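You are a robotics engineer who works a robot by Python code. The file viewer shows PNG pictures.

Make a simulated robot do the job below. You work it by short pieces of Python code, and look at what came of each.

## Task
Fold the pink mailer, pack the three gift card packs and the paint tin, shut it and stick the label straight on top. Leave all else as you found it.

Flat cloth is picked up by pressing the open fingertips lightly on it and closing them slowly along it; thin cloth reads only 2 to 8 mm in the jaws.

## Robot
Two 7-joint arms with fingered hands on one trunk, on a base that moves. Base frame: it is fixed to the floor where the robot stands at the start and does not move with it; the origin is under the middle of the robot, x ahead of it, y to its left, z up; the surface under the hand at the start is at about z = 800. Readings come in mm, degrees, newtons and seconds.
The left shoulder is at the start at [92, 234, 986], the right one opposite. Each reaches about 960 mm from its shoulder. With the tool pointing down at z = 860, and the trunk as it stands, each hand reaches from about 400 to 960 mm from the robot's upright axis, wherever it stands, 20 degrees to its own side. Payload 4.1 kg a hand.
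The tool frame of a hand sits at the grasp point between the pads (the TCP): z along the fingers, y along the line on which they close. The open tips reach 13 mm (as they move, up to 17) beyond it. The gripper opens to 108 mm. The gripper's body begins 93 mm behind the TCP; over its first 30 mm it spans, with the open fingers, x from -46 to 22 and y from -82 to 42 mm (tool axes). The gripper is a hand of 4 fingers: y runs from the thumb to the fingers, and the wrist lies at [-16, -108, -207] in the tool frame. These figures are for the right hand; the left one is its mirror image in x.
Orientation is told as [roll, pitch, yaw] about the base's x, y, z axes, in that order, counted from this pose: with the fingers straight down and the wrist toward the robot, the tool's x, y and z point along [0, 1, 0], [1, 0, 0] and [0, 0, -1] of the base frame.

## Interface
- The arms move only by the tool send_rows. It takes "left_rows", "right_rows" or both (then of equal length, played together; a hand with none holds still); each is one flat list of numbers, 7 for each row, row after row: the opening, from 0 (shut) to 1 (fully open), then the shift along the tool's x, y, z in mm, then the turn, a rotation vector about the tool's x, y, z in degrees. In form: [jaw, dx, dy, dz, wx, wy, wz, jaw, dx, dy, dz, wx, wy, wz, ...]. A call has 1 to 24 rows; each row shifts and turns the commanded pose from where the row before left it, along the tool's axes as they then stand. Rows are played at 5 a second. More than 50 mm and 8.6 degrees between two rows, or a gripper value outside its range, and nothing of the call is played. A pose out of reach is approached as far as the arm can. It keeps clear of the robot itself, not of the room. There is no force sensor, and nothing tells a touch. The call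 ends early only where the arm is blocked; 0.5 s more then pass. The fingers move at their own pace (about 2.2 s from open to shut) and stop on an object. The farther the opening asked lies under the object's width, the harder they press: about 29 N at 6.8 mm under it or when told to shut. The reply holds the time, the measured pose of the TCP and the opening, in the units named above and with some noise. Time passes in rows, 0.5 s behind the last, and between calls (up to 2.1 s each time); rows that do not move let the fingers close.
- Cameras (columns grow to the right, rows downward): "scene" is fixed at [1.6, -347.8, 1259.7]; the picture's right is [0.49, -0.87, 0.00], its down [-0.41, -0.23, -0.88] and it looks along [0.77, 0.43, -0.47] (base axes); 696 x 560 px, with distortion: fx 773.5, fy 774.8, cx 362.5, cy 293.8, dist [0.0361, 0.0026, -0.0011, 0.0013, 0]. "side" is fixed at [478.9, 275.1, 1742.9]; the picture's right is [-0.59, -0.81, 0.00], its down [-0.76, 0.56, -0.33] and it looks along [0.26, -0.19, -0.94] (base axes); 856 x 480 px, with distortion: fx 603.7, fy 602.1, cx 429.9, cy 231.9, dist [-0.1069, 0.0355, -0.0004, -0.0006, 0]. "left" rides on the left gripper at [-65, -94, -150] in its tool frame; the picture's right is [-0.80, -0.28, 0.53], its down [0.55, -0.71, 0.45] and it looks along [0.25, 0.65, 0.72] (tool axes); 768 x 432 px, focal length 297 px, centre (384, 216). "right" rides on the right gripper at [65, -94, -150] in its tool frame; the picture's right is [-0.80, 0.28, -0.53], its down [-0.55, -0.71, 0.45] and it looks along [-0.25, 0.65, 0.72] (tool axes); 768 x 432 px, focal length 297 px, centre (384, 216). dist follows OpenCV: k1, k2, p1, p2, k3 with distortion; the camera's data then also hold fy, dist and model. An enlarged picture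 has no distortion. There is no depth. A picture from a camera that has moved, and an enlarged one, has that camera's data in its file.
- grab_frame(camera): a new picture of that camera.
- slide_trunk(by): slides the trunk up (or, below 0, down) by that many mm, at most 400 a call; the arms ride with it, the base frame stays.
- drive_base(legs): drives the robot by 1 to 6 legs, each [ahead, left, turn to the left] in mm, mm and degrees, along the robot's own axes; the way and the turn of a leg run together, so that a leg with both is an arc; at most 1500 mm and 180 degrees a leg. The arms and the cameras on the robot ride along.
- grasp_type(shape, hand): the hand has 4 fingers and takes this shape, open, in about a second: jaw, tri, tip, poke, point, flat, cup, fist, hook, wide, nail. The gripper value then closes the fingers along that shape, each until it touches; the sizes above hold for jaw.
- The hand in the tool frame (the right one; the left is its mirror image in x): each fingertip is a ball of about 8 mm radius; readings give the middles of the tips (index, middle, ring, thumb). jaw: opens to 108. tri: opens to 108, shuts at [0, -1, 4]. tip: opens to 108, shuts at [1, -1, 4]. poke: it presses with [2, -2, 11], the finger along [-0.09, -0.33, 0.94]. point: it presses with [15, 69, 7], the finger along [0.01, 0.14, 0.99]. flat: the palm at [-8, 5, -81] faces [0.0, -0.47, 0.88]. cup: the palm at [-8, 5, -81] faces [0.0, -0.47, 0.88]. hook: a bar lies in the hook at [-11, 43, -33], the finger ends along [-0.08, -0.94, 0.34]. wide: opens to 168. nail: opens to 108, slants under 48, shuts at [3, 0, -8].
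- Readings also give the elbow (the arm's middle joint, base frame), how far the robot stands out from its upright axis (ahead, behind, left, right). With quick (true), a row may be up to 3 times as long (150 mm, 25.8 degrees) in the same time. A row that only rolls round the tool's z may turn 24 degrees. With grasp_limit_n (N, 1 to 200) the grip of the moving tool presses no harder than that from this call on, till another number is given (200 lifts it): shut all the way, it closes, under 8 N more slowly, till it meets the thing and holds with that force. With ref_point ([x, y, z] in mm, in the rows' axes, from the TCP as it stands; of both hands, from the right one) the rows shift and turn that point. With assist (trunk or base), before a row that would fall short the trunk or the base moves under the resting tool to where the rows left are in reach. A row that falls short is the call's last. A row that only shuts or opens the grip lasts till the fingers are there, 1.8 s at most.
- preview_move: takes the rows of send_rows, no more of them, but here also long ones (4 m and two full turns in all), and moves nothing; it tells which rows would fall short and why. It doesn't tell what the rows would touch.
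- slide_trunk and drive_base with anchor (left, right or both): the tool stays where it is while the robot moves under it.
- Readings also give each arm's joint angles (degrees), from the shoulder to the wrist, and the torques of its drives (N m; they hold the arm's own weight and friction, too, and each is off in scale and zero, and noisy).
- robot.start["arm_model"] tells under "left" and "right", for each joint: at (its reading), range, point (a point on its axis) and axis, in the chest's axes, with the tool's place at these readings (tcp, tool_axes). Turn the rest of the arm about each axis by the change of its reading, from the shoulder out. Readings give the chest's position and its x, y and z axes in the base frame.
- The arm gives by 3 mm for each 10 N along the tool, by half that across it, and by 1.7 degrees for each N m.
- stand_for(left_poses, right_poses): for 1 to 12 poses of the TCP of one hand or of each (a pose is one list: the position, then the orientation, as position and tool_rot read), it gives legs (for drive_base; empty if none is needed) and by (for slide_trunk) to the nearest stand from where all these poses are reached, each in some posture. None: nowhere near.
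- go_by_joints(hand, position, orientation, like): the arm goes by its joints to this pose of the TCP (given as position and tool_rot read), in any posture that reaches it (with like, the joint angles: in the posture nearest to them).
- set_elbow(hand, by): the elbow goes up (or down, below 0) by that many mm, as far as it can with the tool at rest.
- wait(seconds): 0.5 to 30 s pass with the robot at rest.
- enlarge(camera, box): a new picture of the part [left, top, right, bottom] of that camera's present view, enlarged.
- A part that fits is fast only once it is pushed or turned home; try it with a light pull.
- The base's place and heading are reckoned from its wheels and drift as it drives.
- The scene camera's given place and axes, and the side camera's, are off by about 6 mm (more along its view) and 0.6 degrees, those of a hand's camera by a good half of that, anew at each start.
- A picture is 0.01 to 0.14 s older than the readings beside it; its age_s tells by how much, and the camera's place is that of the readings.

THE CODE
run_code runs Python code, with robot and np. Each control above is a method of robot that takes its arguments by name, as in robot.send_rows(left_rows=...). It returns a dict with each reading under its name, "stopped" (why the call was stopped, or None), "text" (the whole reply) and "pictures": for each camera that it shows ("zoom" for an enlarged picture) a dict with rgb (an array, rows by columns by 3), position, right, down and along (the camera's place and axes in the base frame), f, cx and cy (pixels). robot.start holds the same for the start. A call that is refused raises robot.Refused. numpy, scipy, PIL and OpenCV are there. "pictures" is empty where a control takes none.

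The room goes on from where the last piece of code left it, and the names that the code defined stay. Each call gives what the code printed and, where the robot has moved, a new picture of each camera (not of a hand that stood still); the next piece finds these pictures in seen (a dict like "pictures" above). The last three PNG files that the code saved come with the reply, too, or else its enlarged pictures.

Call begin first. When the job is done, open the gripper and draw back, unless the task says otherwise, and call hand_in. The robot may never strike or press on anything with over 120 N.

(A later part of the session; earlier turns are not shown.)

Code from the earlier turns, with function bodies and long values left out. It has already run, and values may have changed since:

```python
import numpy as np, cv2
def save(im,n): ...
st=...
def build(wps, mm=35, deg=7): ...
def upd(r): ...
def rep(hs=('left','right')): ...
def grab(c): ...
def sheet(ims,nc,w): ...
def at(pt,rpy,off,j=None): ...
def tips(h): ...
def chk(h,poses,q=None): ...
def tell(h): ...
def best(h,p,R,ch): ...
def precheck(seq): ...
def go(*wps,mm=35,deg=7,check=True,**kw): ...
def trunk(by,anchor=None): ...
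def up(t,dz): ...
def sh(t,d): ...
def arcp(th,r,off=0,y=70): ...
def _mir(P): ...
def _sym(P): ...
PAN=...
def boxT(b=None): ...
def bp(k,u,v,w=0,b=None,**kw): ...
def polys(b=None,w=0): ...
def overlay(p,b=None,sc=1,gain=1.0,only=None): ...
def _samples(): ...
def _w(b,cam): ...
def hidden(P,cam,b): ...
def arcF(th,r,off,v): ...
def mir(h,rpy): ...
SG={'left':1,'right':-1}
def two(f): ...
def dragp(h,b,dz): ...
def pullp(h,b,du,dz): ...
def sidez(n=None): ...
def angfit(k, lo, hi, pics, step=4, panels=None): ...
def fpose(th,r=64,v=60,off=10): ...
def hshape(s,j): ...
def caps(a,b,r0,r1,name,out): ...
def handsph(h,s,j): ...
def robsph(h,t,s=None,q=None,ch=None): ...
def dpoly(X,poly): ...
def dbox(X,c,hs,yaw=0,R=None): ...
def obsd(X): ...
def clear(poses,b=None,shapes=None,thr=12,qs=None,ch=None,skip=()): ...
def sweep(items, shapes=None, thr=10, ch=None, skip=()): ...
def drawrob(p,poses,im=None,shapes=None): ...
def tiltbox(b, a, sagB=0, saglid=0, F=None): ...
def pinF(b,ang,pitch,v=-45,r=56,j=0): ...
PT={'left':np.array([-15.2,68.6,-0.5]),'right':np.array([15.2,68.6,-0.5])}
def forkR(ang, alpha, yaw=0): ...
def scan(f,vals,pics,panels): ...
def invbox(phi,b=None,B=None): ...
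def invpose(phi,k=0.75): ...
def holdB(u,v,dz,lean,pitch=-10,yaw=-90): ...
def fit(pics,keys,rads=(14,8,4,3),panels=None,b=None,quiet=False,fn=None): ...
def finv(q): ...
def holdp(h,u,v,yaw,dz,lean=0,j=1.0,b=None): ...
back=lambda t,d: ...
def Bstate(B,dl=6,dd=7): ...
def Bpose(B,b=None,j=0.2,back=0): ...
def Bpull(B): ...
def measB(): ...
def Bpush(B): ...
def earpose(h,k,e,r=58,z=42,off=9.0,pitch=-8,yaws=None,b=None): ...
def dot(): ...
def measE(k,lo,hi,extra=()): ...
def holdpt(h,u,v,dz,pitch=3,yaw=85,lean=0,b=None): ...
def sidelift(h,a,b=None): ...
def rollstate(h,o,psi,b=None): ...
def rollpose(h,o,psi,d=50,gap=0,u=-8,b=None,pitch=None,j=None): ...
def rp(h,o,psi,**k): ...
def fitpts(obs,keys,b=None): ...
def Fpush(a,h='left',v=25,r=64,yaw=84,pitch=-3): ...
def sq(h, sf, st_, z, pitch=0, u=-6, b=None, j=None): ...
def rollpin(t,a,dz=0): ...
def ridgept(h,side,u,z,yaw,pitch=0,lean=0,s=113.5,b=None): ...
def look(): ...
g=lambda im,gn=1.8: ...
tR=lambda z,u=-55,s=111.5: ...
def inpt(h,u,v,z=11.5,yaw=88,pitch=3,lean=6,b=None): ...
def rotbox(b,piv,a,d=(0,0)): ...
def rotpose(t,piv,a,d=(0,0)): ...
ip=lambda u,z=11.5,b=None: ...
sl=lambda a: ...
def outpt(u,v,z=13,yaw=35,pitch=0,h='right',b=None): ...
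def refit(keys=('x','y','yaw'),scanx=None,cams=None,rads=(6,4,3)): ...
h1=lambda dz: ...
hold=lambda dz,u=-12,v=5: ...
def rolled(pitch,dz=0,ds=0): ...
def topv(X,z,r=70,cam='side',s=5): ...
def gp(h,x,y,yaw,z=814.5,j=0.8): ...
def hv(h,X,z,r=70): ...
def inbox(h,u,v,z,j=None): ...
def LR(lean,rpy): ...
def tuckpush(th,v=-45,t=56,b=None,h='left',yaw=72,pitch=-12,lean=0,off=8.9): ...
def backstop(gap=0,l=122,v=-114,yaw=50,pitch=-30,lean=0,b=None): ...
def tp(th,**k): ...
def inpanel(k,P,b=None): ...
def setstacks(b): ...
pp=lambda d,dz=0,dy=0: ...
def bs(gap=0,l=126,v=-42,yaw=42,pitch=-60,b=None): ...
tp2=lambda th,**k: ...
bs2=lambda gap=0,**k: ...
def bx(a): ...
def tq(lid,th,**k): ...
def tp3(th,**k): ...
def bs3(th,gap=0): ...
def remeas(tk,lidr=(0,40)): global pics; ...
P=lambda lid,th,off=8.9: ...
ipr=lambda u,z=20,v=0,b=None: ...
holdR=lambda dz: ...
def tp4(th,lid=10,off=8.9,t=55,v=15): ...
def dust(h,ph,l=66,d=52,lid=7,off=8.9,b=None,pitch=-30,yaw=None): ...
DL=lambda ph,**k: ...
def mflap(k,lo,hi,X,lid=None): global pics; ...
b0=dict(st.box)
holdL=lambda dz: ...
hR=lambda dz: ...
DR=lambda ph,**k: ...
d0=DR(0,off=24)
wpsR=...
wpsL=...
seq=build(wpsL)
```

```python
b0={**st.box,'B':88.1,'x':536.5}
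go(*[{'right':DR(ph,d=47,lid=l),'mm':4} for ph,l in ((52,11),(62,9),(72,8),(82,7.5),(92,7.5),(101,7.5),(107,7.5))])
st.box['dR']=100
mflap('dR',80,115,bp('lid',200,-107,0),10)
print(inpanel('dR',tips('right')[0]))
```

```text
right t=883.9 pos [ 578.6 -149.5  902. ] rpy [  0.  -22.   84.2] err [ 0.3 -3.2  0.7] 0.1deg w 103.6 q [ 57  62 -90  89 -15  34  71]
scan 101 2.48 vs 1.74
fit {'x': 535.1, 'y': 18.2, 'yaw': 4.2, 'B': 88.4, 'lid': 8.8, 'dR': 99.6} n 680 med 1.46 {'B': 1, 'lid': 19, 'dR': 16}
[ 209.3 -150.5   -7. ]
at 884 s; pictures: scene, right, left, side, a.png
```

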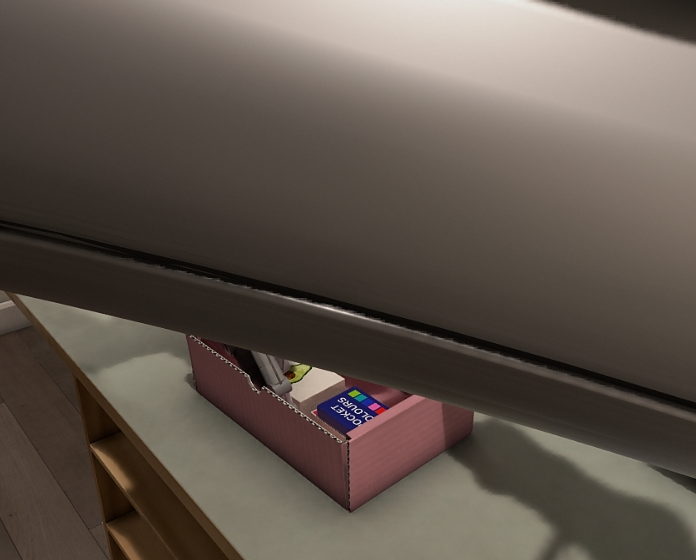

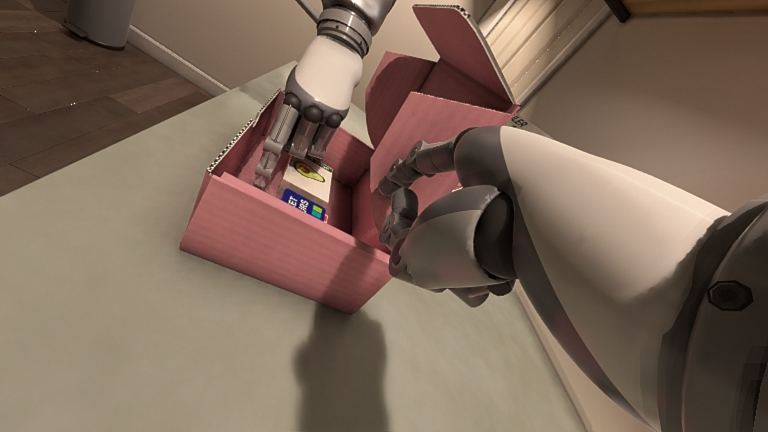

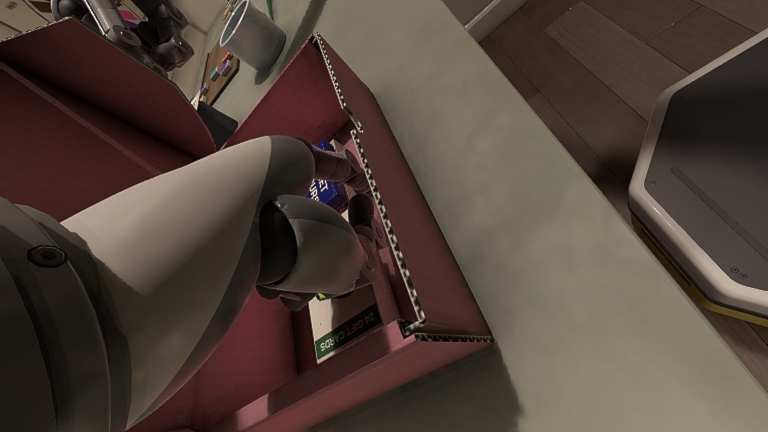

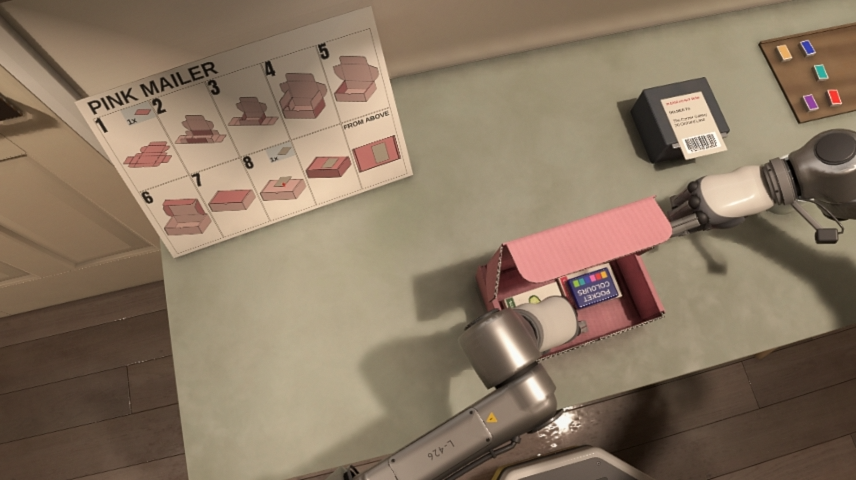

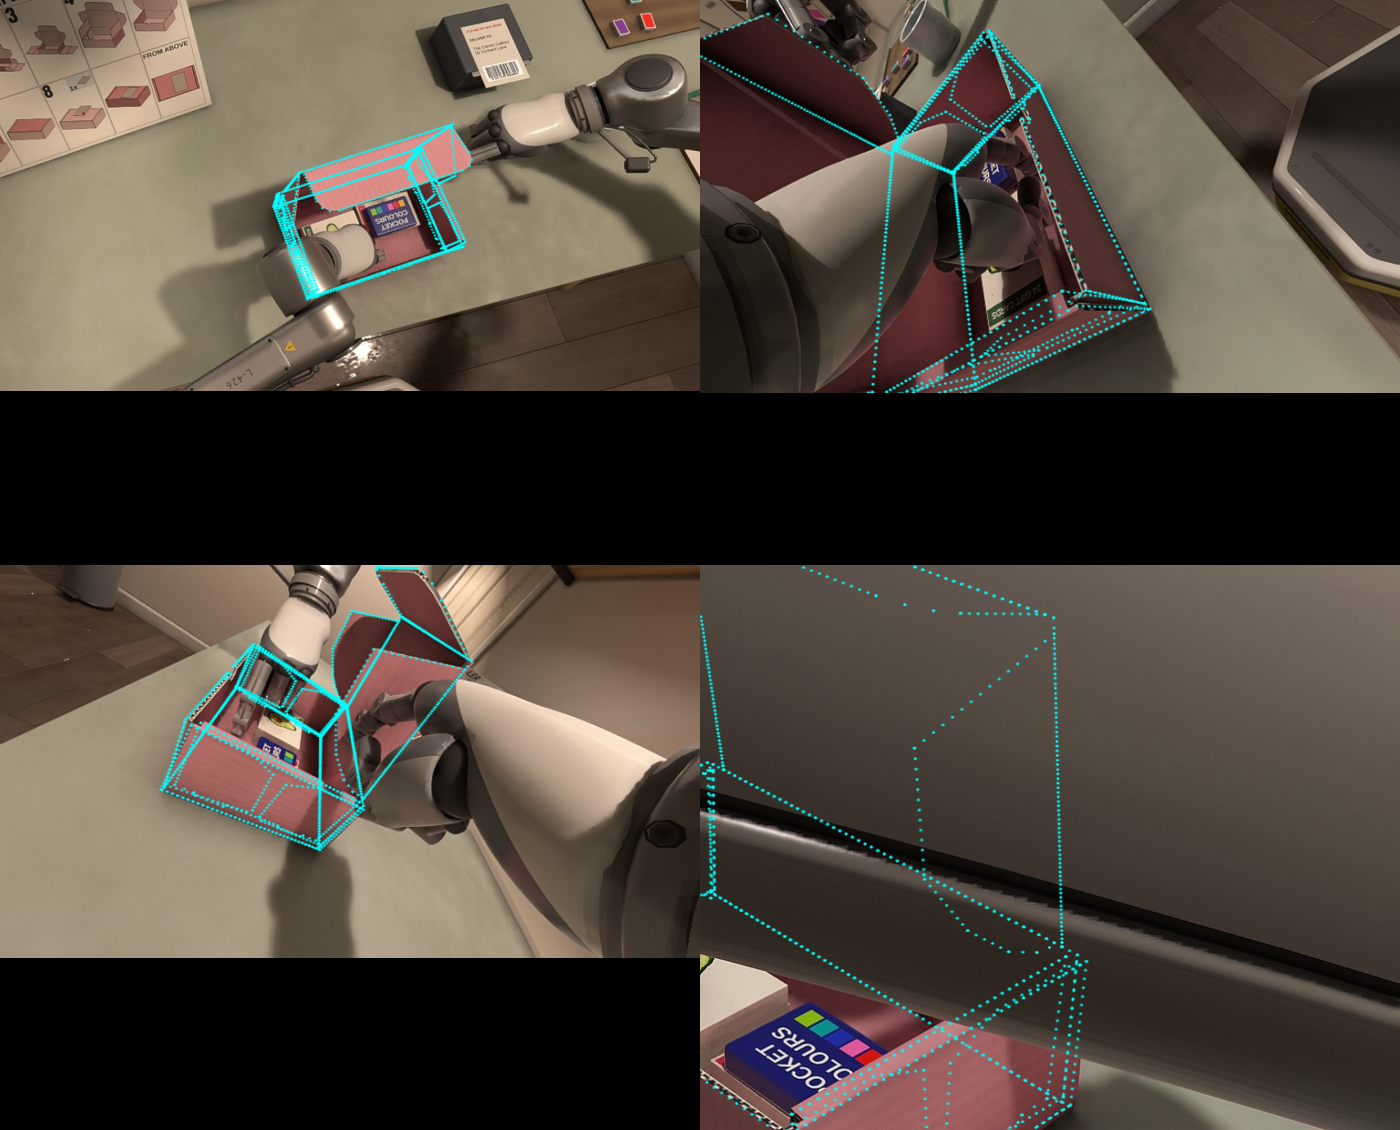

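```python
b0={**st.box,'dR':66}
go(*[{'right':DR(ph,d=45),'mm':6} for ph in (95,80,65)],{'right':sh(DR(60,d=45),[0,-25,0]),'mm':8},verbose=False)
def fp(h,ph,lid,l=110,d=24,off=8.6,b=None,pitch=-25,yaw=85): return dust(h,ph,l=l,d=d,lid=lid,off=off,b=b,pitch=pitch,yaw=yaw)
wpsL=[{'left':holdL(10),'mm':6},{'left':holdL(92),'mm':20},{'left':sh(holdL(98),[-15,70,0])},{'left':at([470,205,925],[0,-20,-75],PT['left'])},{'left':at([545,200,965],[0,-25,-80],PT['left'])},{'left':fp('left',65,8,off=25)}]
seq=build(wpsL); sweep([(i,{'left':q},b0) for i,q in enumerate(seq['left'])],thr=12,skip=('floor','table'))
go(*wpsL,verbose=False)
go({'right':fp('right',65,8,off=25)})
r=upd(robot.set_elbow(hand='right',by=-150)); rep()
sweep([(lid,{'left':fp('left',97,lid),'right':fp('right',97,lid)},{**b0,'dR':97,'dL':97,'lid':lid}) for lid in (8,20,35,50,62)],thr=12)
sweep([('now',{'right':st.cmd['right']},b0)],thr=60,skip=list(PAN))
```

```text
l:palm/tuck 8@7
right t=893.6 pos [ 615.9 -180.8  952.1] rpy [ -0.1 -25.   89.6] err [ 1.4 -1.1 -0.9] 0.4deg w 0.1 q [ 62  62 -90  79 -11  50  69]
left t=895.3 pos [585.3 226.1 951.2] rpy [ -0.2 -24.8 -80.9] err [ 0.3  1.2 -2.2] 0.3deg w 104.1 q [ 33  61 -34 102 119 -54 -60]
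right t=895.3 pos [ 615.9 -180.9  952.3] rpy [ -0.2 -25.1  89.6] err [ 1.4 -1.2 -0.7] 0.4deg w 0.1 q [ 37  45 -33  70 -62  73  96]
r:indextip/dR -0@8; l:indextip/dL -0@8; r:index2/dR 7@62; l:index2/dL 8@62
all clear
at 895 s; pictures: scene, right, left, side
```

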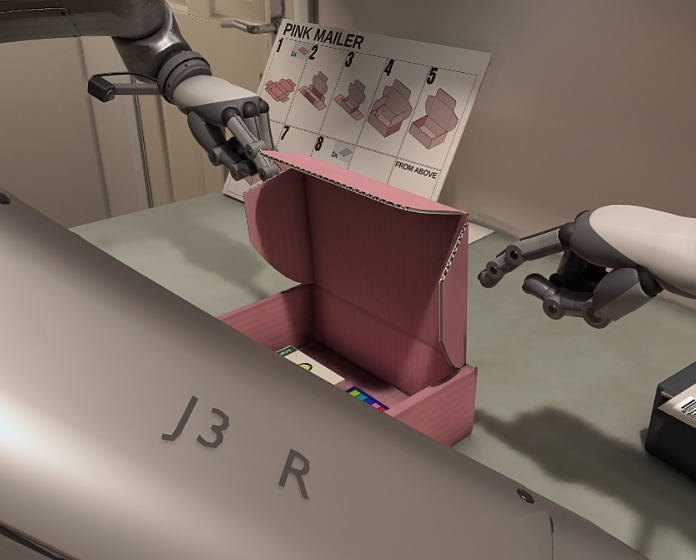

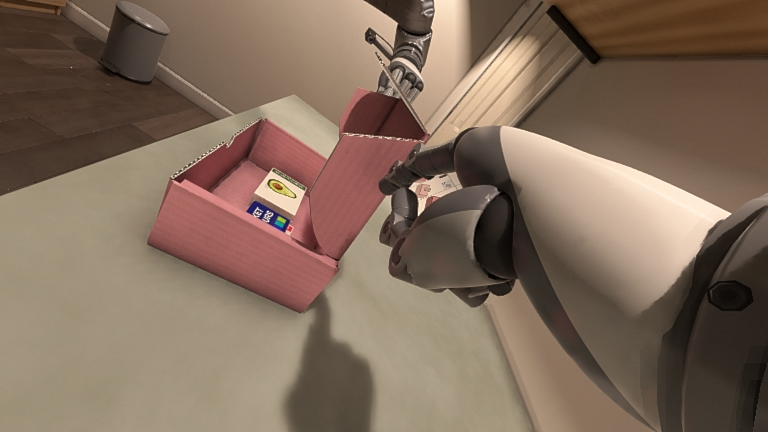

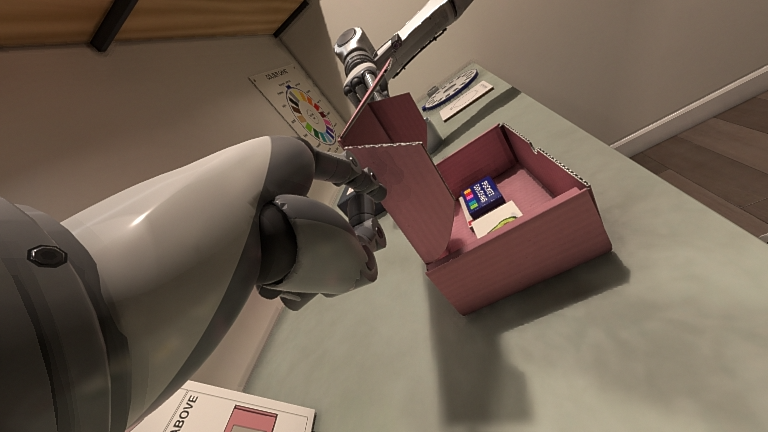

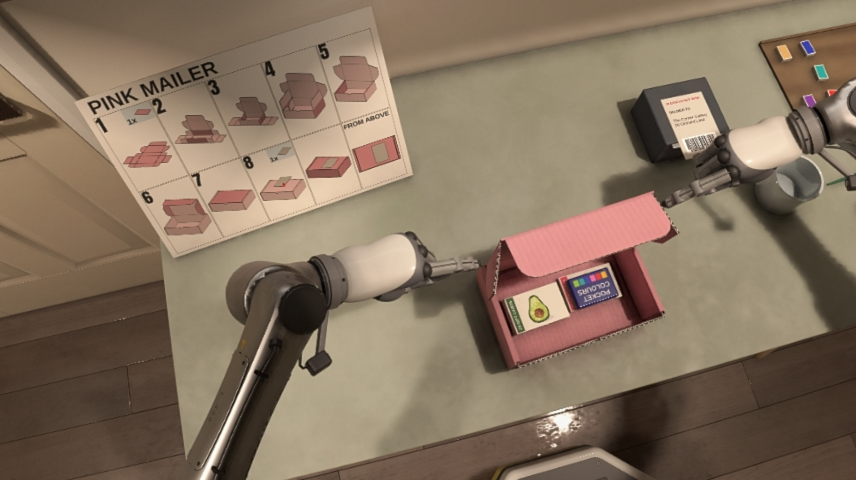

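```python
pics=refit(('x','y','yaw','B','lid','tuck','dL','dR','F'))
save(sheet([overlay(p) for p in pics],2,800),'a.png')
save(sheet([g(p['rgb'],1.3) for p in pics],2,800),'b.png')
print(st.box); rep()
```

```text
fit {'x': 535.8, 'y': 18.2, 'yaw': 4.6, 'B': 90.4, 'lid': 3.7, 'tuck': 71.2, 'dL': 69.3, 'dR': 76.3, 'F': 85.9} n 1023 med 1.09 {'B': 2, 'lid': 63, 'tuck': 102, 'dL': 42, 'dR': 58, 'F': 58}
{'x': 535.8131927048454, 'y': 18.185573510719895, 'yaw': 4.564241731919793, 'z': 801.4, 'pitch': 0, 'roll': 0.09324665350937189, 'F': 85.85642073091688, 'B': 90.39985183218249, 'lid': 3.6844473876403496, 'tuck': 71.16006131410039, 'eFL': 90, 'eBL': 90, 'oL': 89.82611763872902, 'rL': 92, 'iL': 88, 'dL': 69.30312858136627, 'eFR': 90, 'eBR': 90, 'oR': 88.28301826320279, 'rR': 88, 'iR': 92, 'dR': 76.27902866055233}
left t=895.3 pos [585.3 226.1 951.2] rpy [ -0.2 -24.8 -80.9] err [ 0.3  1.2 -2.2] 0.3deg w 104.1 q [ 33  61 -34 102 119 -54 -60]
right t=895.3 pos [ 615.9 -180.9  952.3] rpy [ -0.2 -25.1  89.6] err [ 1.4 -1.2 -0.7] 0.4deg w 0.1 q [ 37  45 -33  70 -62  73  96]
at 895 s; pictures: a.png, b.png
```

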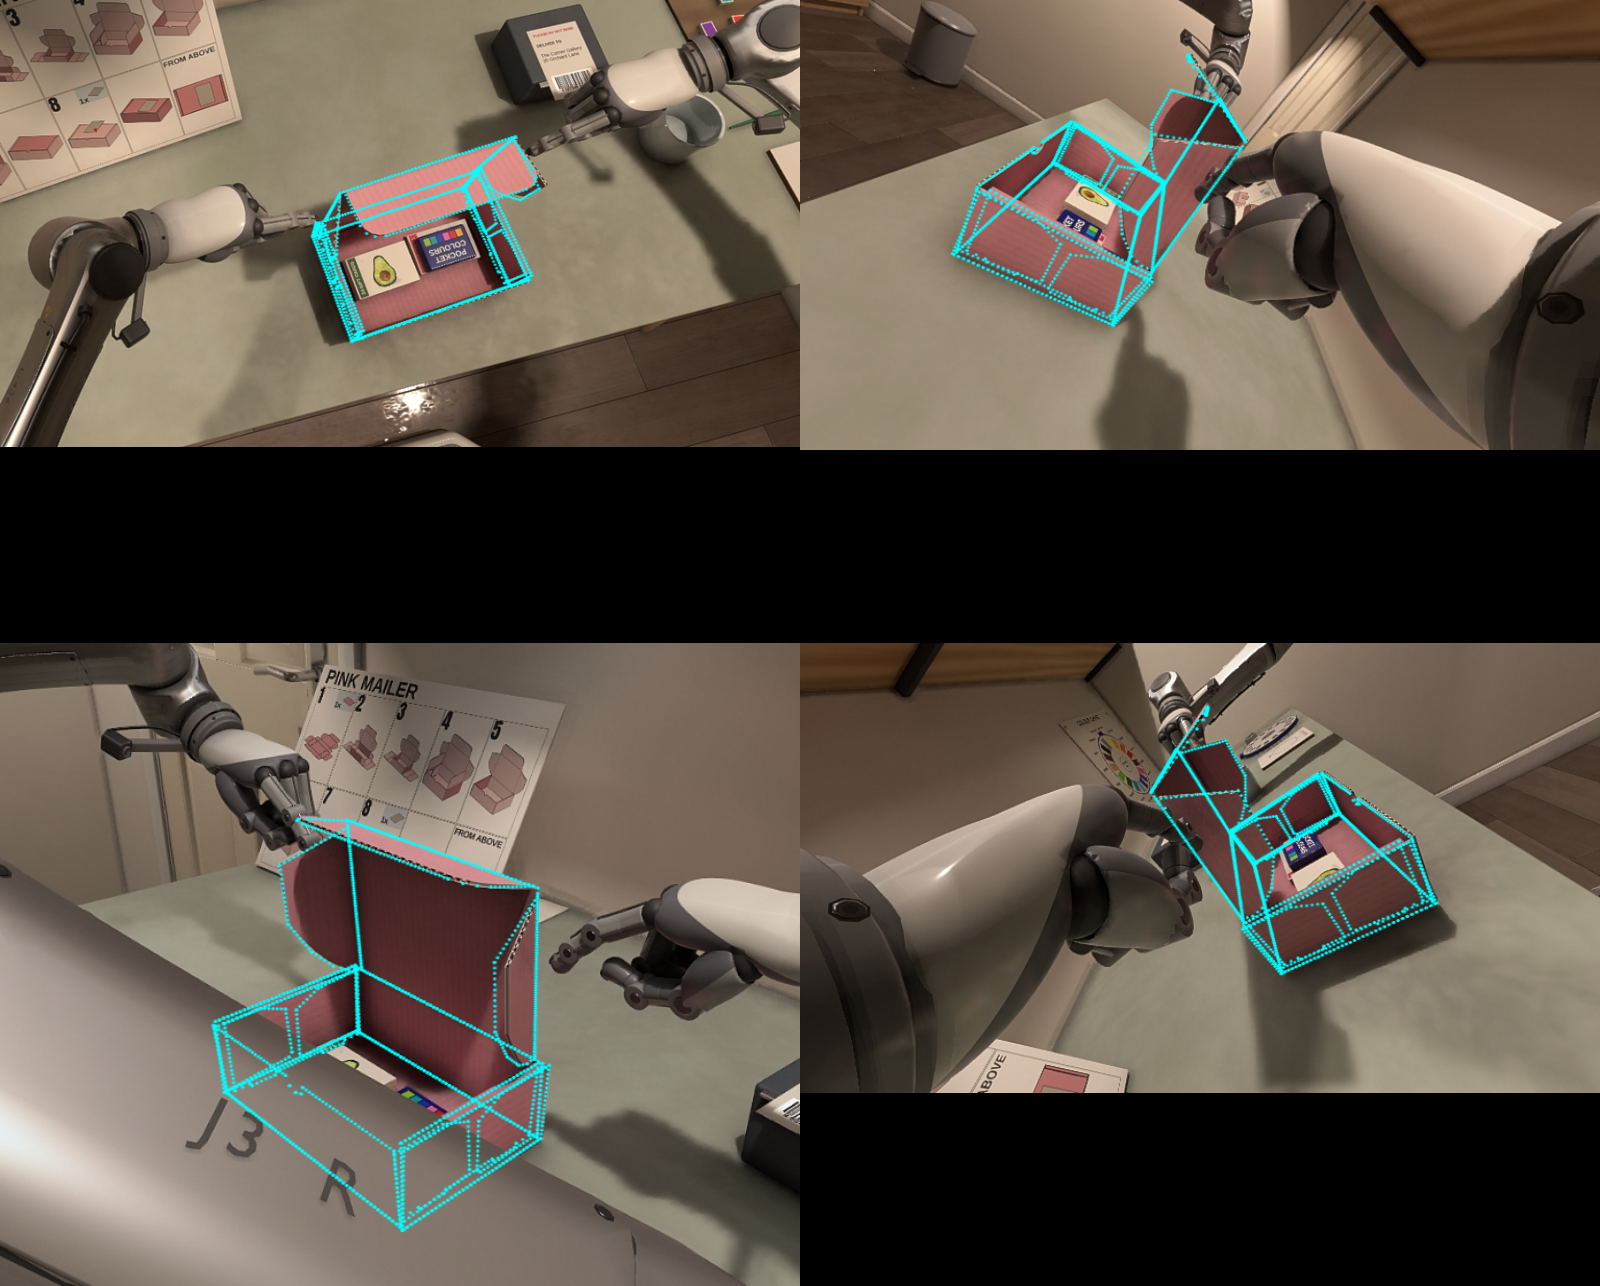

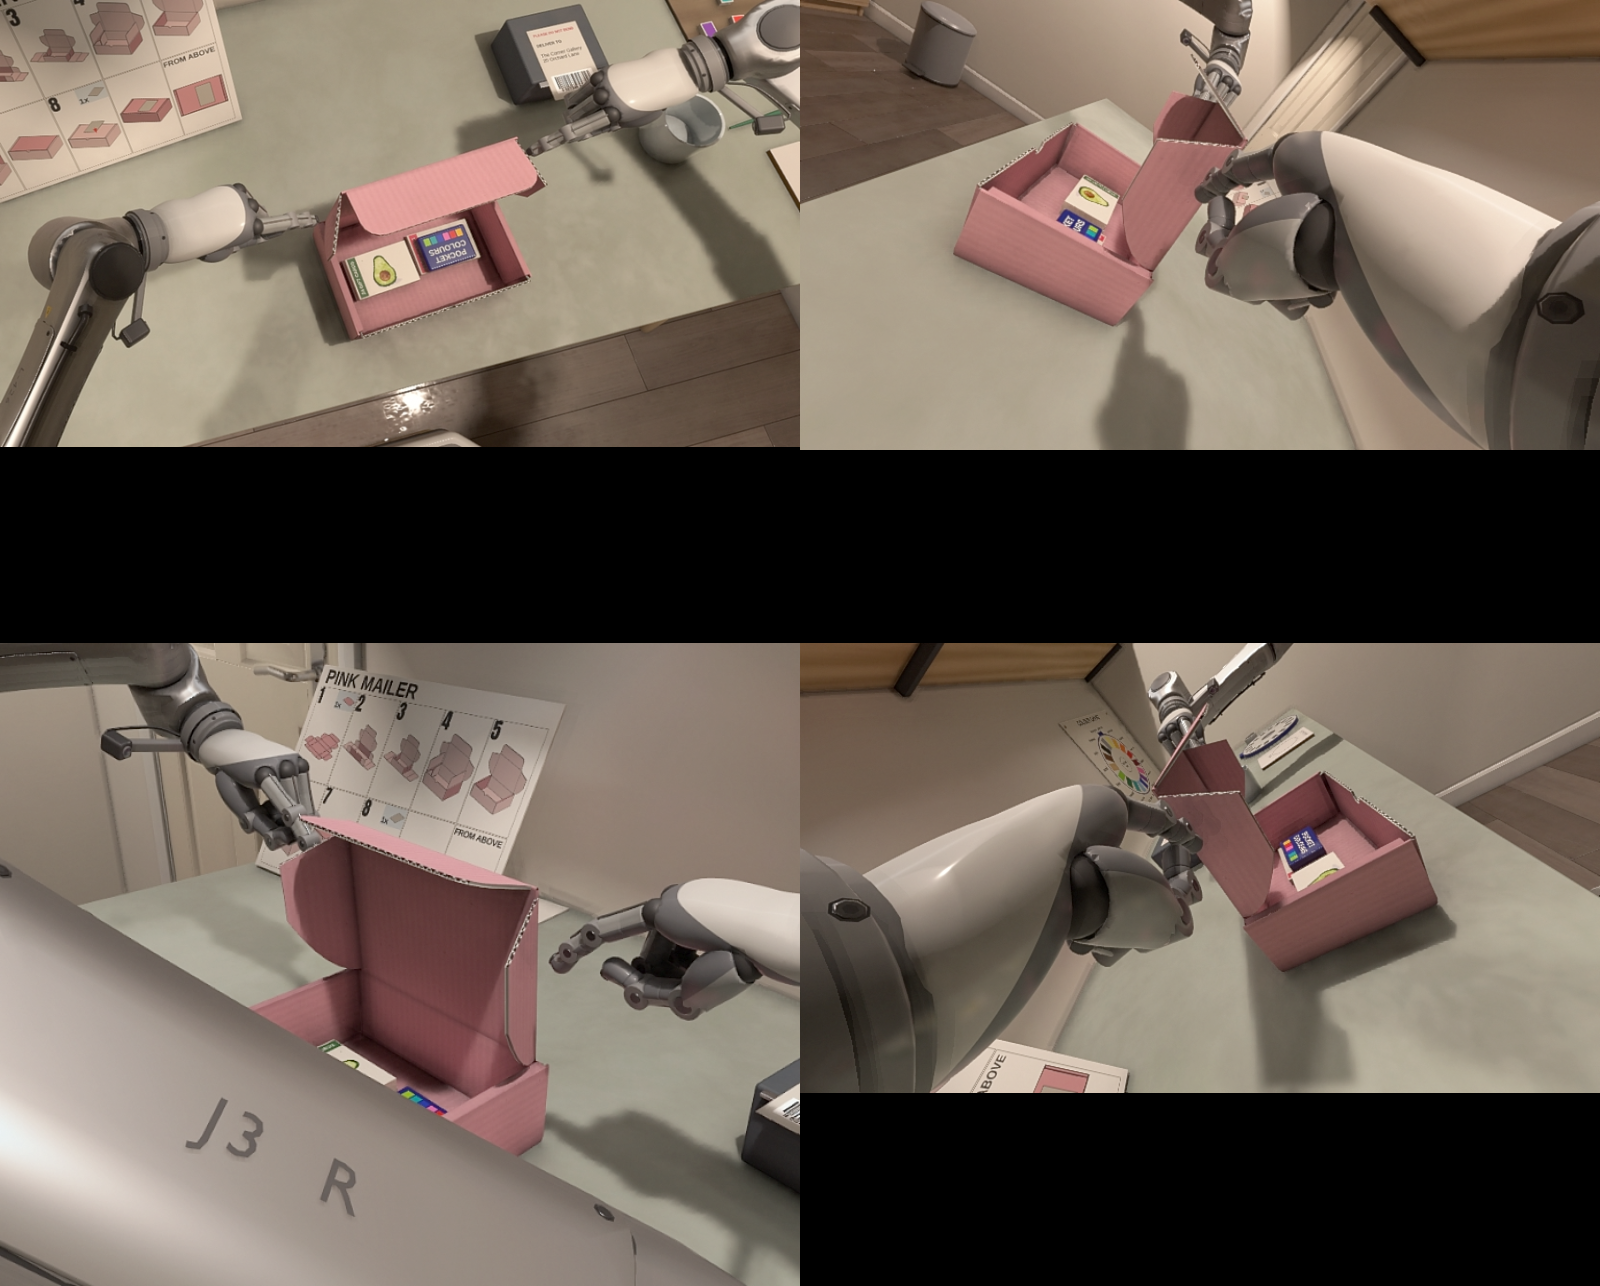

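```python
st.box=dict(b0); setstacks(b0)
CO={'left':np.array([-0.3,-1.8,2.0]),'right':np.array([-1.2,1.8,0.7])}
def both(ph,lid,off=8.6,l=110,d=24,b=None): return {h:sh(fp(h,ph,lid,l=l,d=d,off=off,b=b),CO[h]) for h in('left','right')}
sweep([('%d/%d'%(ph,ld),both(ph,ld),{**b0,'lid':ld,'dL':ph,'dR':ph}) for ph,ld in [(65,8),(80,8),(97,8),(97,20),(97,35),(97,50),(97,62)]],thr=8)
go({**both(66,8,off=11),'mm':8},{**both(75,8),'n':3},{**both(85,8),'n':3},{**both(97,8),'n':4})
for h in('left','right'): print(h,inpanel('lid',tips(h)[0],{**b0,'lid':8}))
st.box={**b0,'dL':95,'dR':95}
pics=refit(('x','y','yaw','lid','dL','dR'))
save(sheet([overlay(p) for p in pics],2,800),'a.png')
```

```text
r:indextip/dR -2@65/8; l:indextip/dL -2@97/62; l:index2/dL 6@97/62; r:index2/dR 6@97/62
left t=898.3 pos [573.2 196.7 952.2] rpy [ -0.2 -25.  -80.9] err [ 0.   1.6 -1.6] 0.2deg w 104.1 q [ 33  61 -36 107 115 -50 -55]
right t=898.3 pos [ 599.3 -156.1  952.7] rpy [ -0.1 -25.1  89.5] err [ 1.6 -4.3  0.5] 0.3deg w 103.9 q [ 36  45 -34  76 -63  69  99]
left [258.6 114.4  25.1]
right [ 259.1 -117.1   24.9]
fit {'x': 535.1, 'y': 17.7, 'yaw': 4.3, 'lid': 8.5, 'dL': 90.1, 'dR': 92.8} n 995 med 1.09 {'lid': 54, 'dL': 41, 'dR': 23}
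at 898 s; pictures: scene, right, left, side, a.png
```

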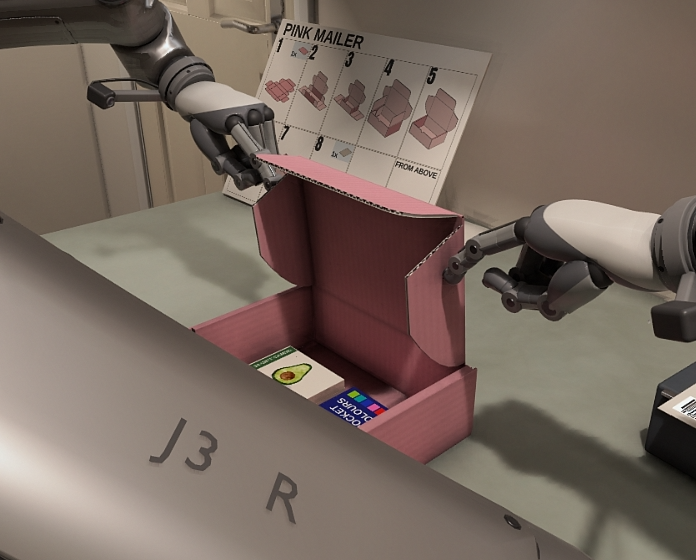

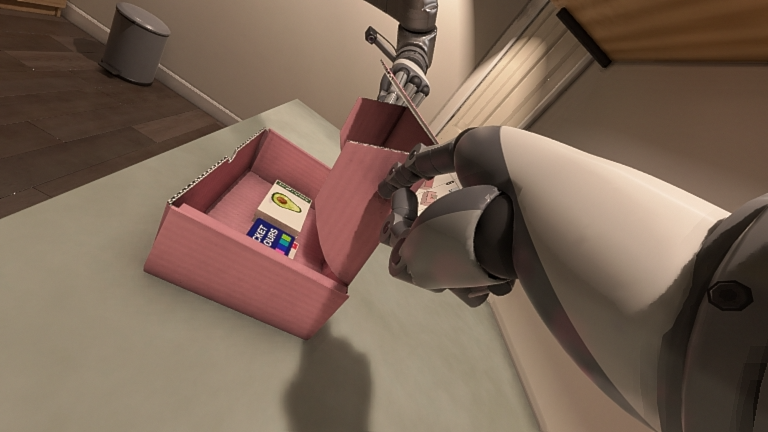

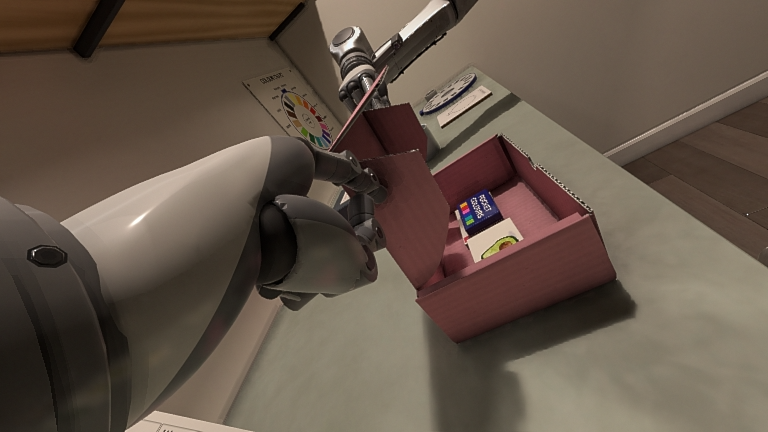

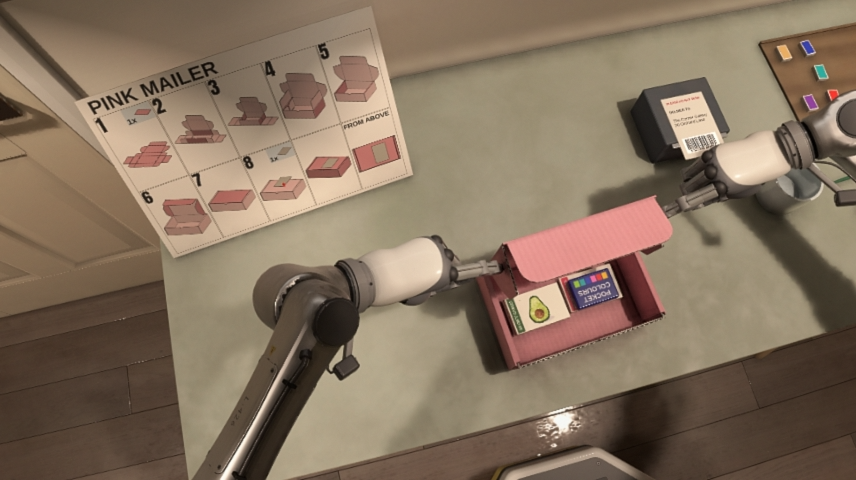

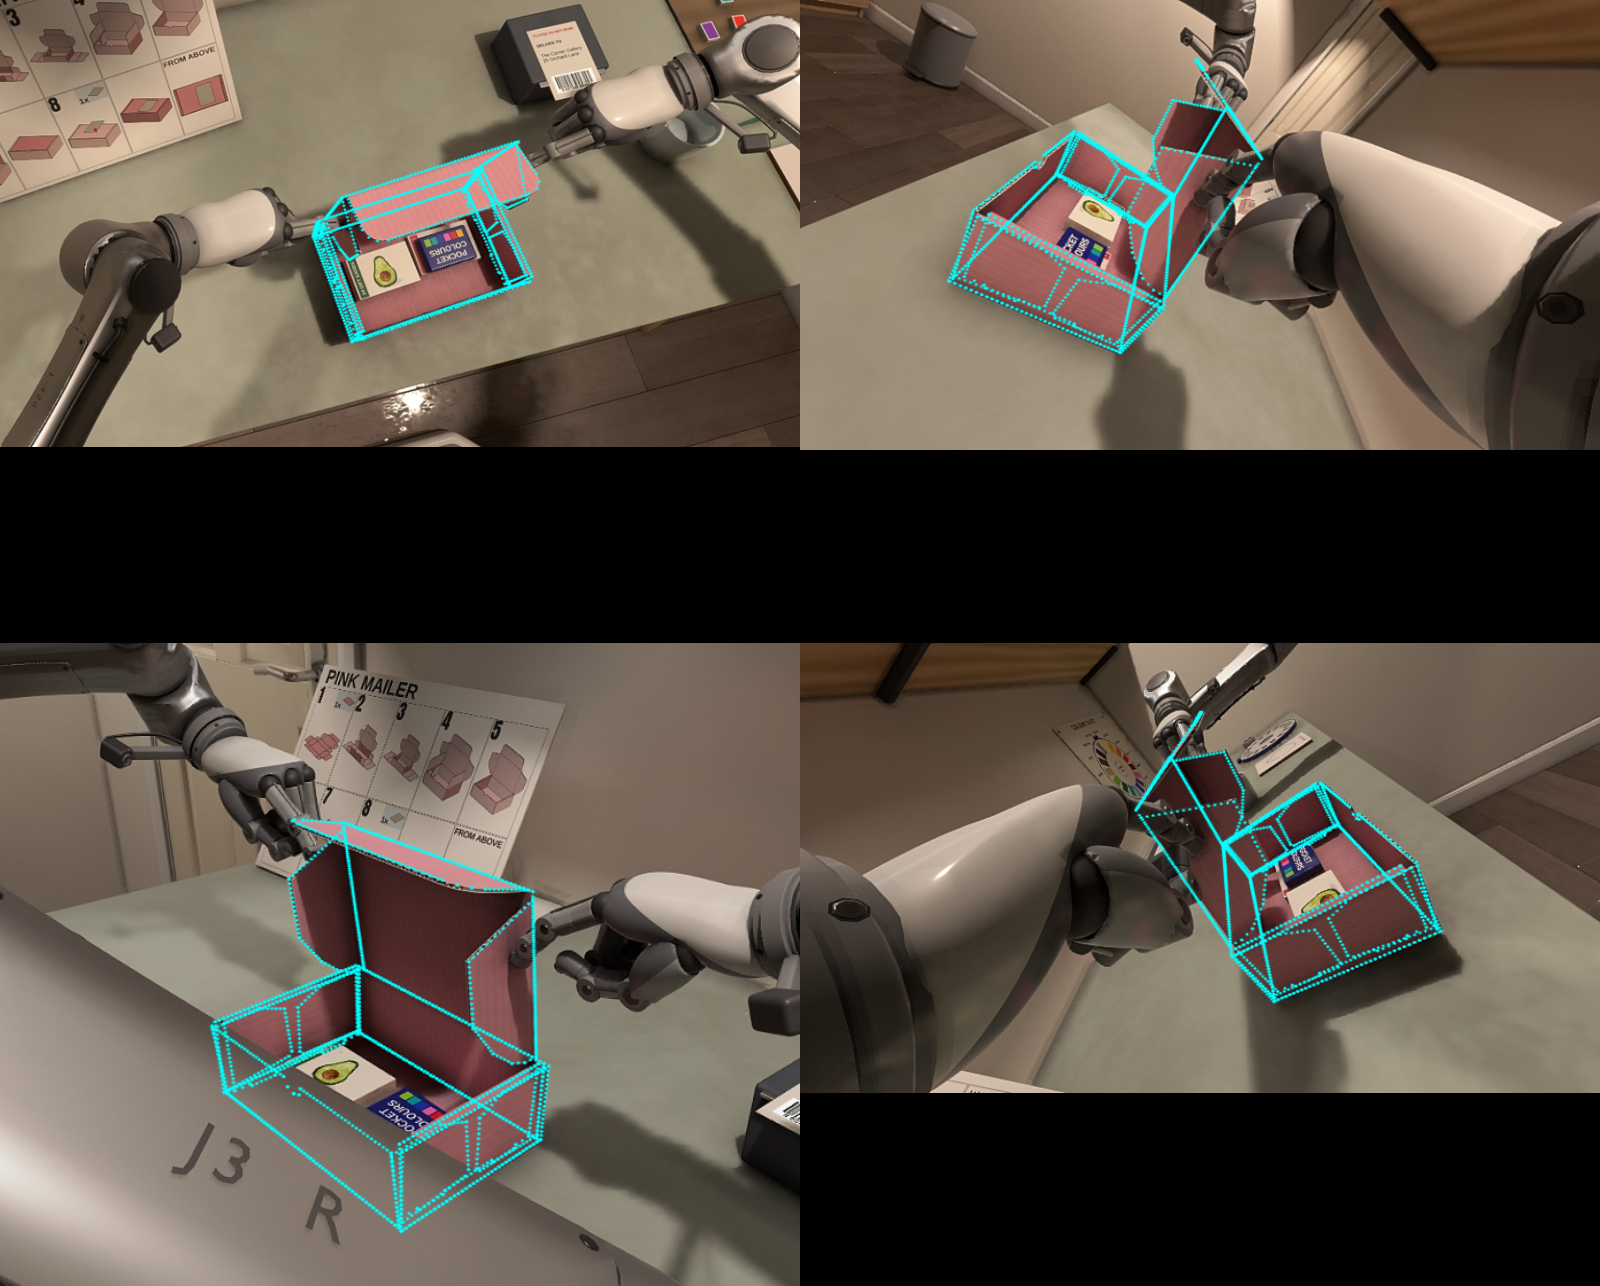

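```python
CO={'left':np.array([-0.3,-4.3,2.0]),'right':np.array([-1.2,4.0,0.3])}
go({**both(97,8),'n':3},{**both(97,12),'n':3},{**both(97,16),'n':3})
st.box={**st.box,'dL':96,'dR':96,'lid':16}
pics=refit(('x','y','yaw','lid','dL','dR'))
for h in('left','right'): print(h,inpanel('lid',tips(h)[0]))
save(sheet([overlay(p) for p in pics],2,800),'a.png')
```

```text
left t=900.6 pos [558.7 194.8 947.6] rpy [ -0.1 -25.  -80.9] err [-0.   3.4 -0. ] 0.1deg w 0.0 q [ 31  61 -36 109 114 -49 -55]
right t=900.6 pos [ 584.4 -151.8  944.1] rpy [ -0.  -25.2  89.4] err [ 1.  -1.1 -1.5] 0.3deg w 0.0 q [ 34  46 -34  78 -64  68 100]
fit {'x': 530.7, 'y': 17.6, 'yaw': 4.6, 'lid': 10.3, 'dL': 103.4, 'dR': 95.5} n 1033 med 0.95 {'lid': 74, 'dL': 63, 'dR': 33}
left [258.5 111.1  30.9]
right [ 256.2 -107.8   32. ]
at 901 s; pictures: scene, right, left, side, a.png
```

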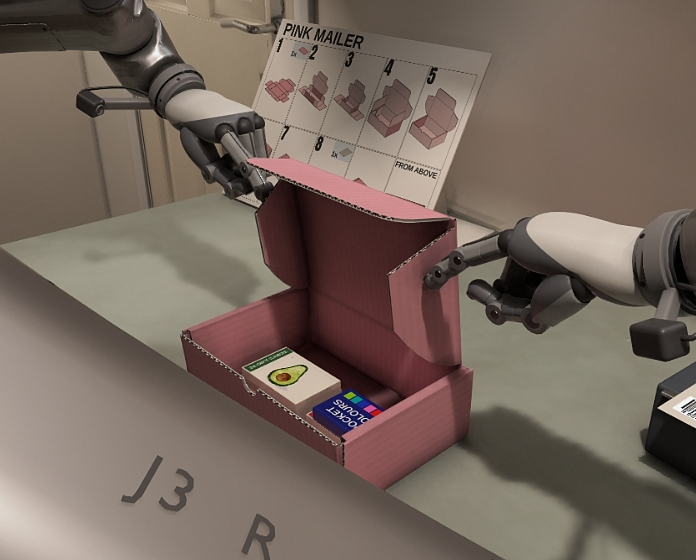

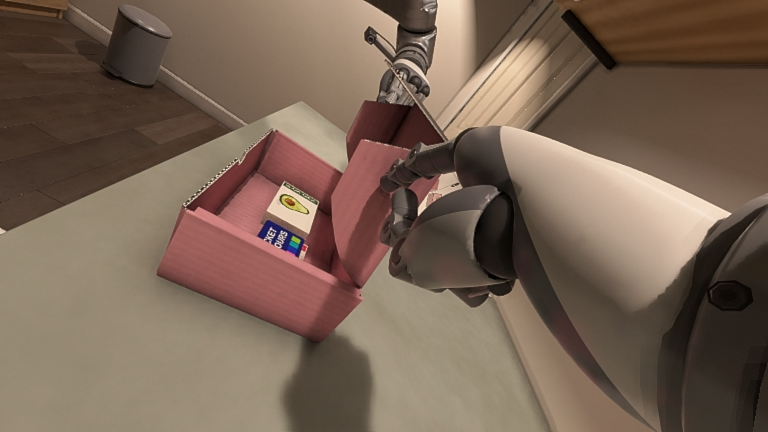

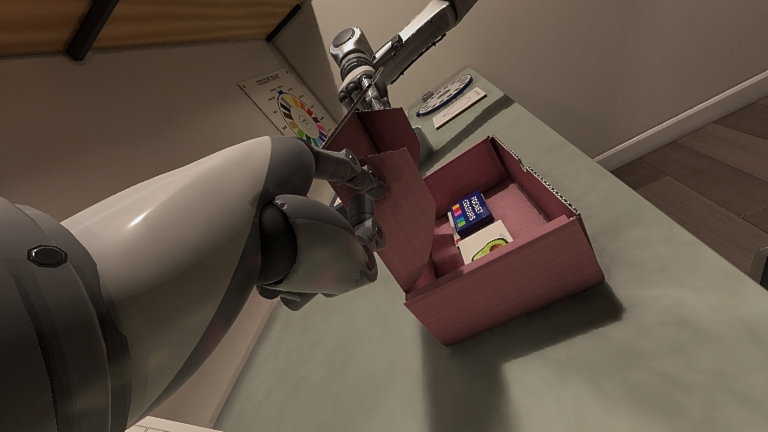

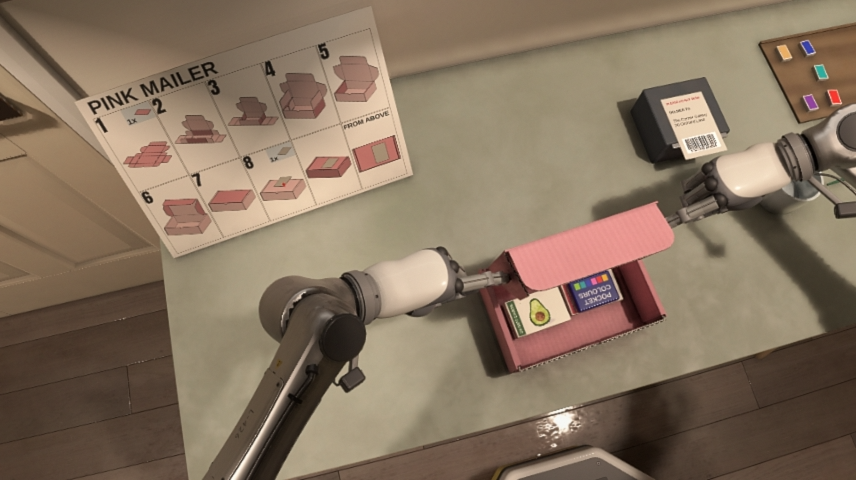

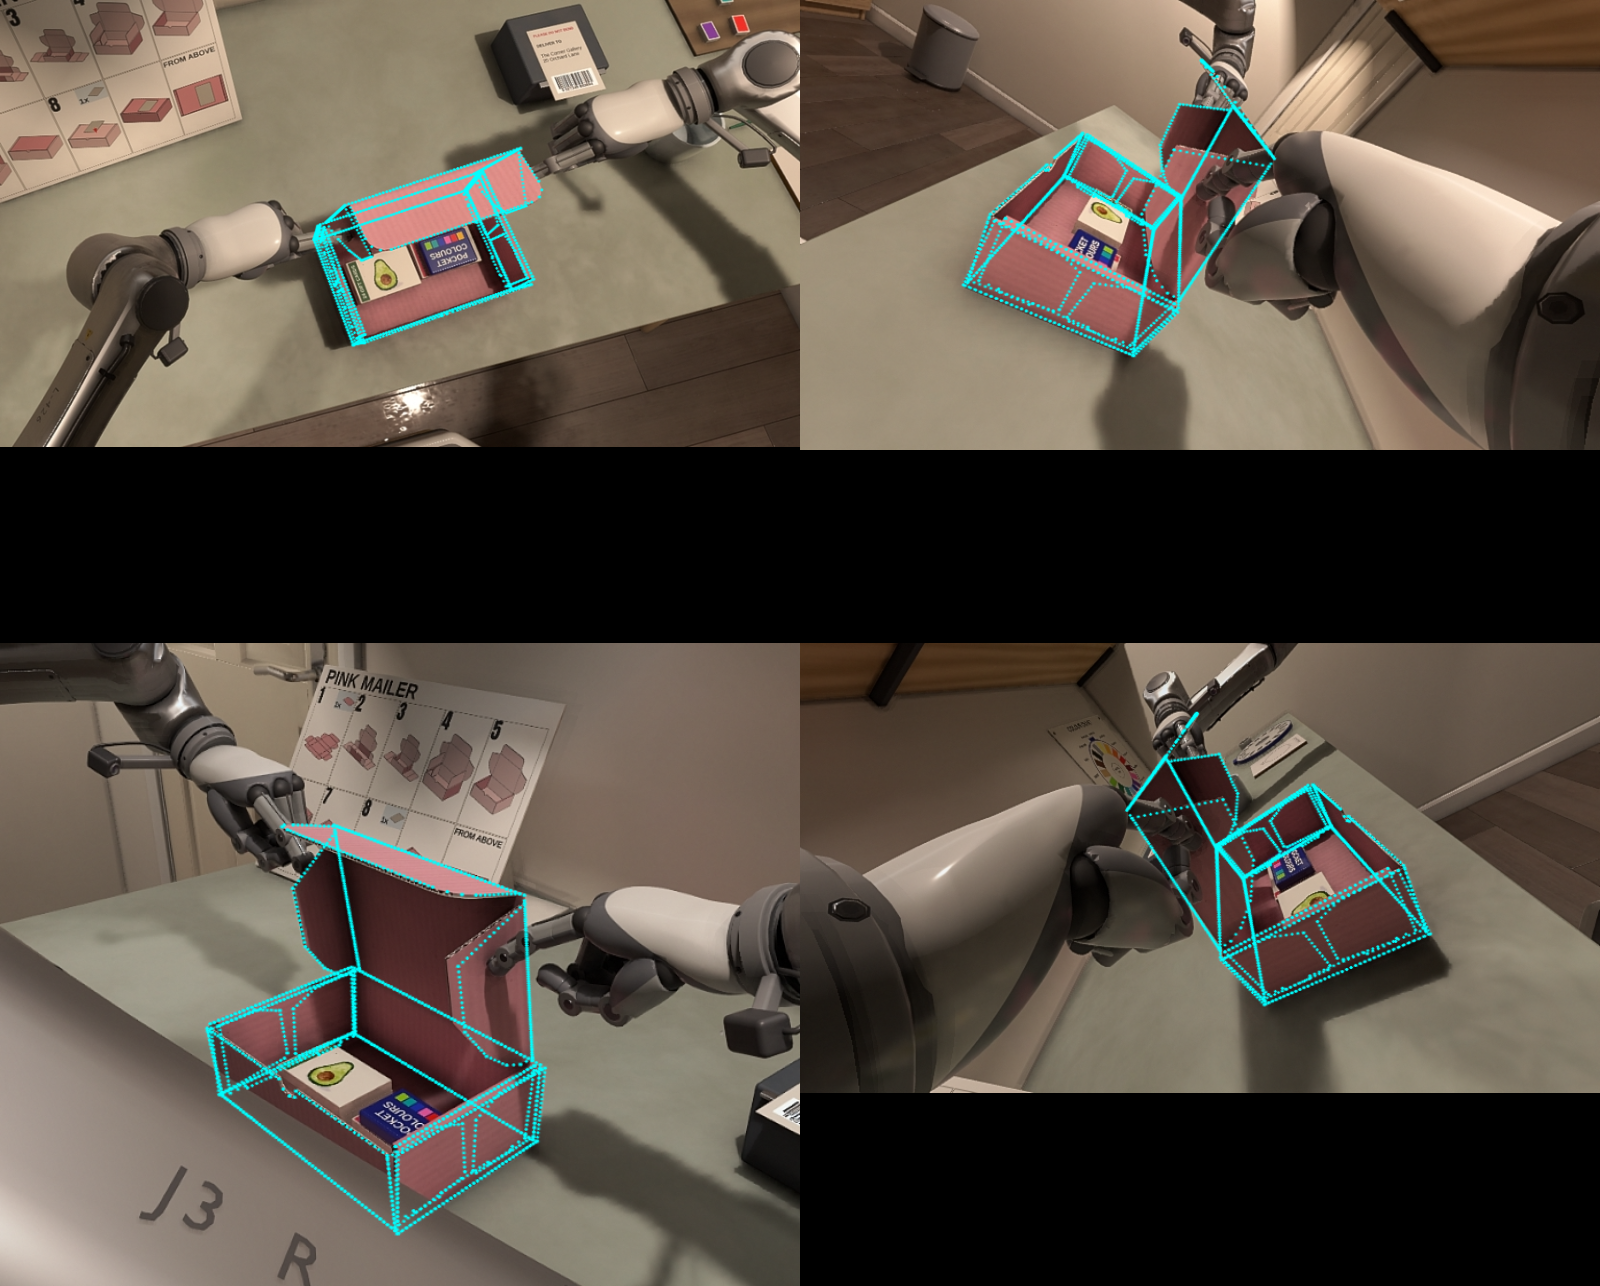

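```python
b0={**st.box,'dR':104,'dL':102}; setstacks(b0)
def fq(h,v,w,l=108,b=None,pitch=-25,yaw=85,lid=None):
    b=b or b0
    return at(bp('lid',149.7+l,SG[h]*v,w,b=b,**({} if lid is None else {'lid':lid})),[0,pitch,b['yaw']-SG[h]*yaw],PT[h])
def vfor(ph,w): a=np.radians(ph-90); return 107+(8.6-w*np.sin(a))/np.cos(a)
CO={'left':np.array([0,-2.5,1.0]),'right':np.array([-1.2,2.0,0.8])}
def bq(v,w): return {h:sh(fq(h,v,w),CO[h]) for h in('left','right')}
its=[(110,33),(116,35),(121,36)]
sweep([('%d'%ph,bq(vfor(ph,w),w),{**b0,'dL':ph,'dR':ph}) for ph,w in its],thr=10)
go(*[{**bq(vfor(ph,w),w),'n':3} for ph,w in its])
st.box={**b0,'dL':120,'dR':120}
pics=[sidez(),grab('right'),grab('scene'),grab('left')]
fit(pics,['x','y','yaw','lid'],rads=(8,5,3),panels=['F','oL','oR','tuck','lid','rL','rR'])
for k in('dL','dR'): scan(lambda a:{**st.box,k:a},np.arange(100,135),pics,[k])
fit(pics,['x','y','yaw','lid','dL','dR'],rads=(4,3))
for h in('left','right'): print(h,inpanel('lid',tips(h)[0]))
save(sheet([overlay(p) for p in pics],2,800),'a.png')
```

```text
l:indextip/dL -3@110; r:indextip/dR -2@110; l:index2/dL 4@121; r:index2/dR 5@121
left t=903.0 pos [554.5 178.7 945.5] rpy [  0.3 -24.8 -80.6] err [ 0.2  3.1 -2. ] 0.3deg w 0.0 q [ 32  61 -37 112 111 -46 -51]
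right t=903.0 pos [ 579.4 -138.5  946.3] rpy [ -0.1 -25.1  89.5] err [ 1.1 -2.7 -0.7] 0.2deg w 0.0 q [ 34  45 -34  80 -65  67 101]
fit {'x': 530.6, 'y': 18.0, 'yaw': 4.5, 'lid': 5.2} n 640 med 0.84 {'lid': 53}
scan 116 3.89 vs 2.88
scan 113 3.54 vs 3.00
fit {'x': 530.4, 'y': 18.0, 'yaw': 4.5, 'lid': 5.2, 'dL': 116.8, 'dR': 113.3} n 1015 med 1.02 {'lid': 42, 'dL': 52, 'dR': 37}
left [250.8  96.7  45.7]
right [253.3 -95.5  44.8]
at 903 s; pictures: scene, right, left, side, a.png
```

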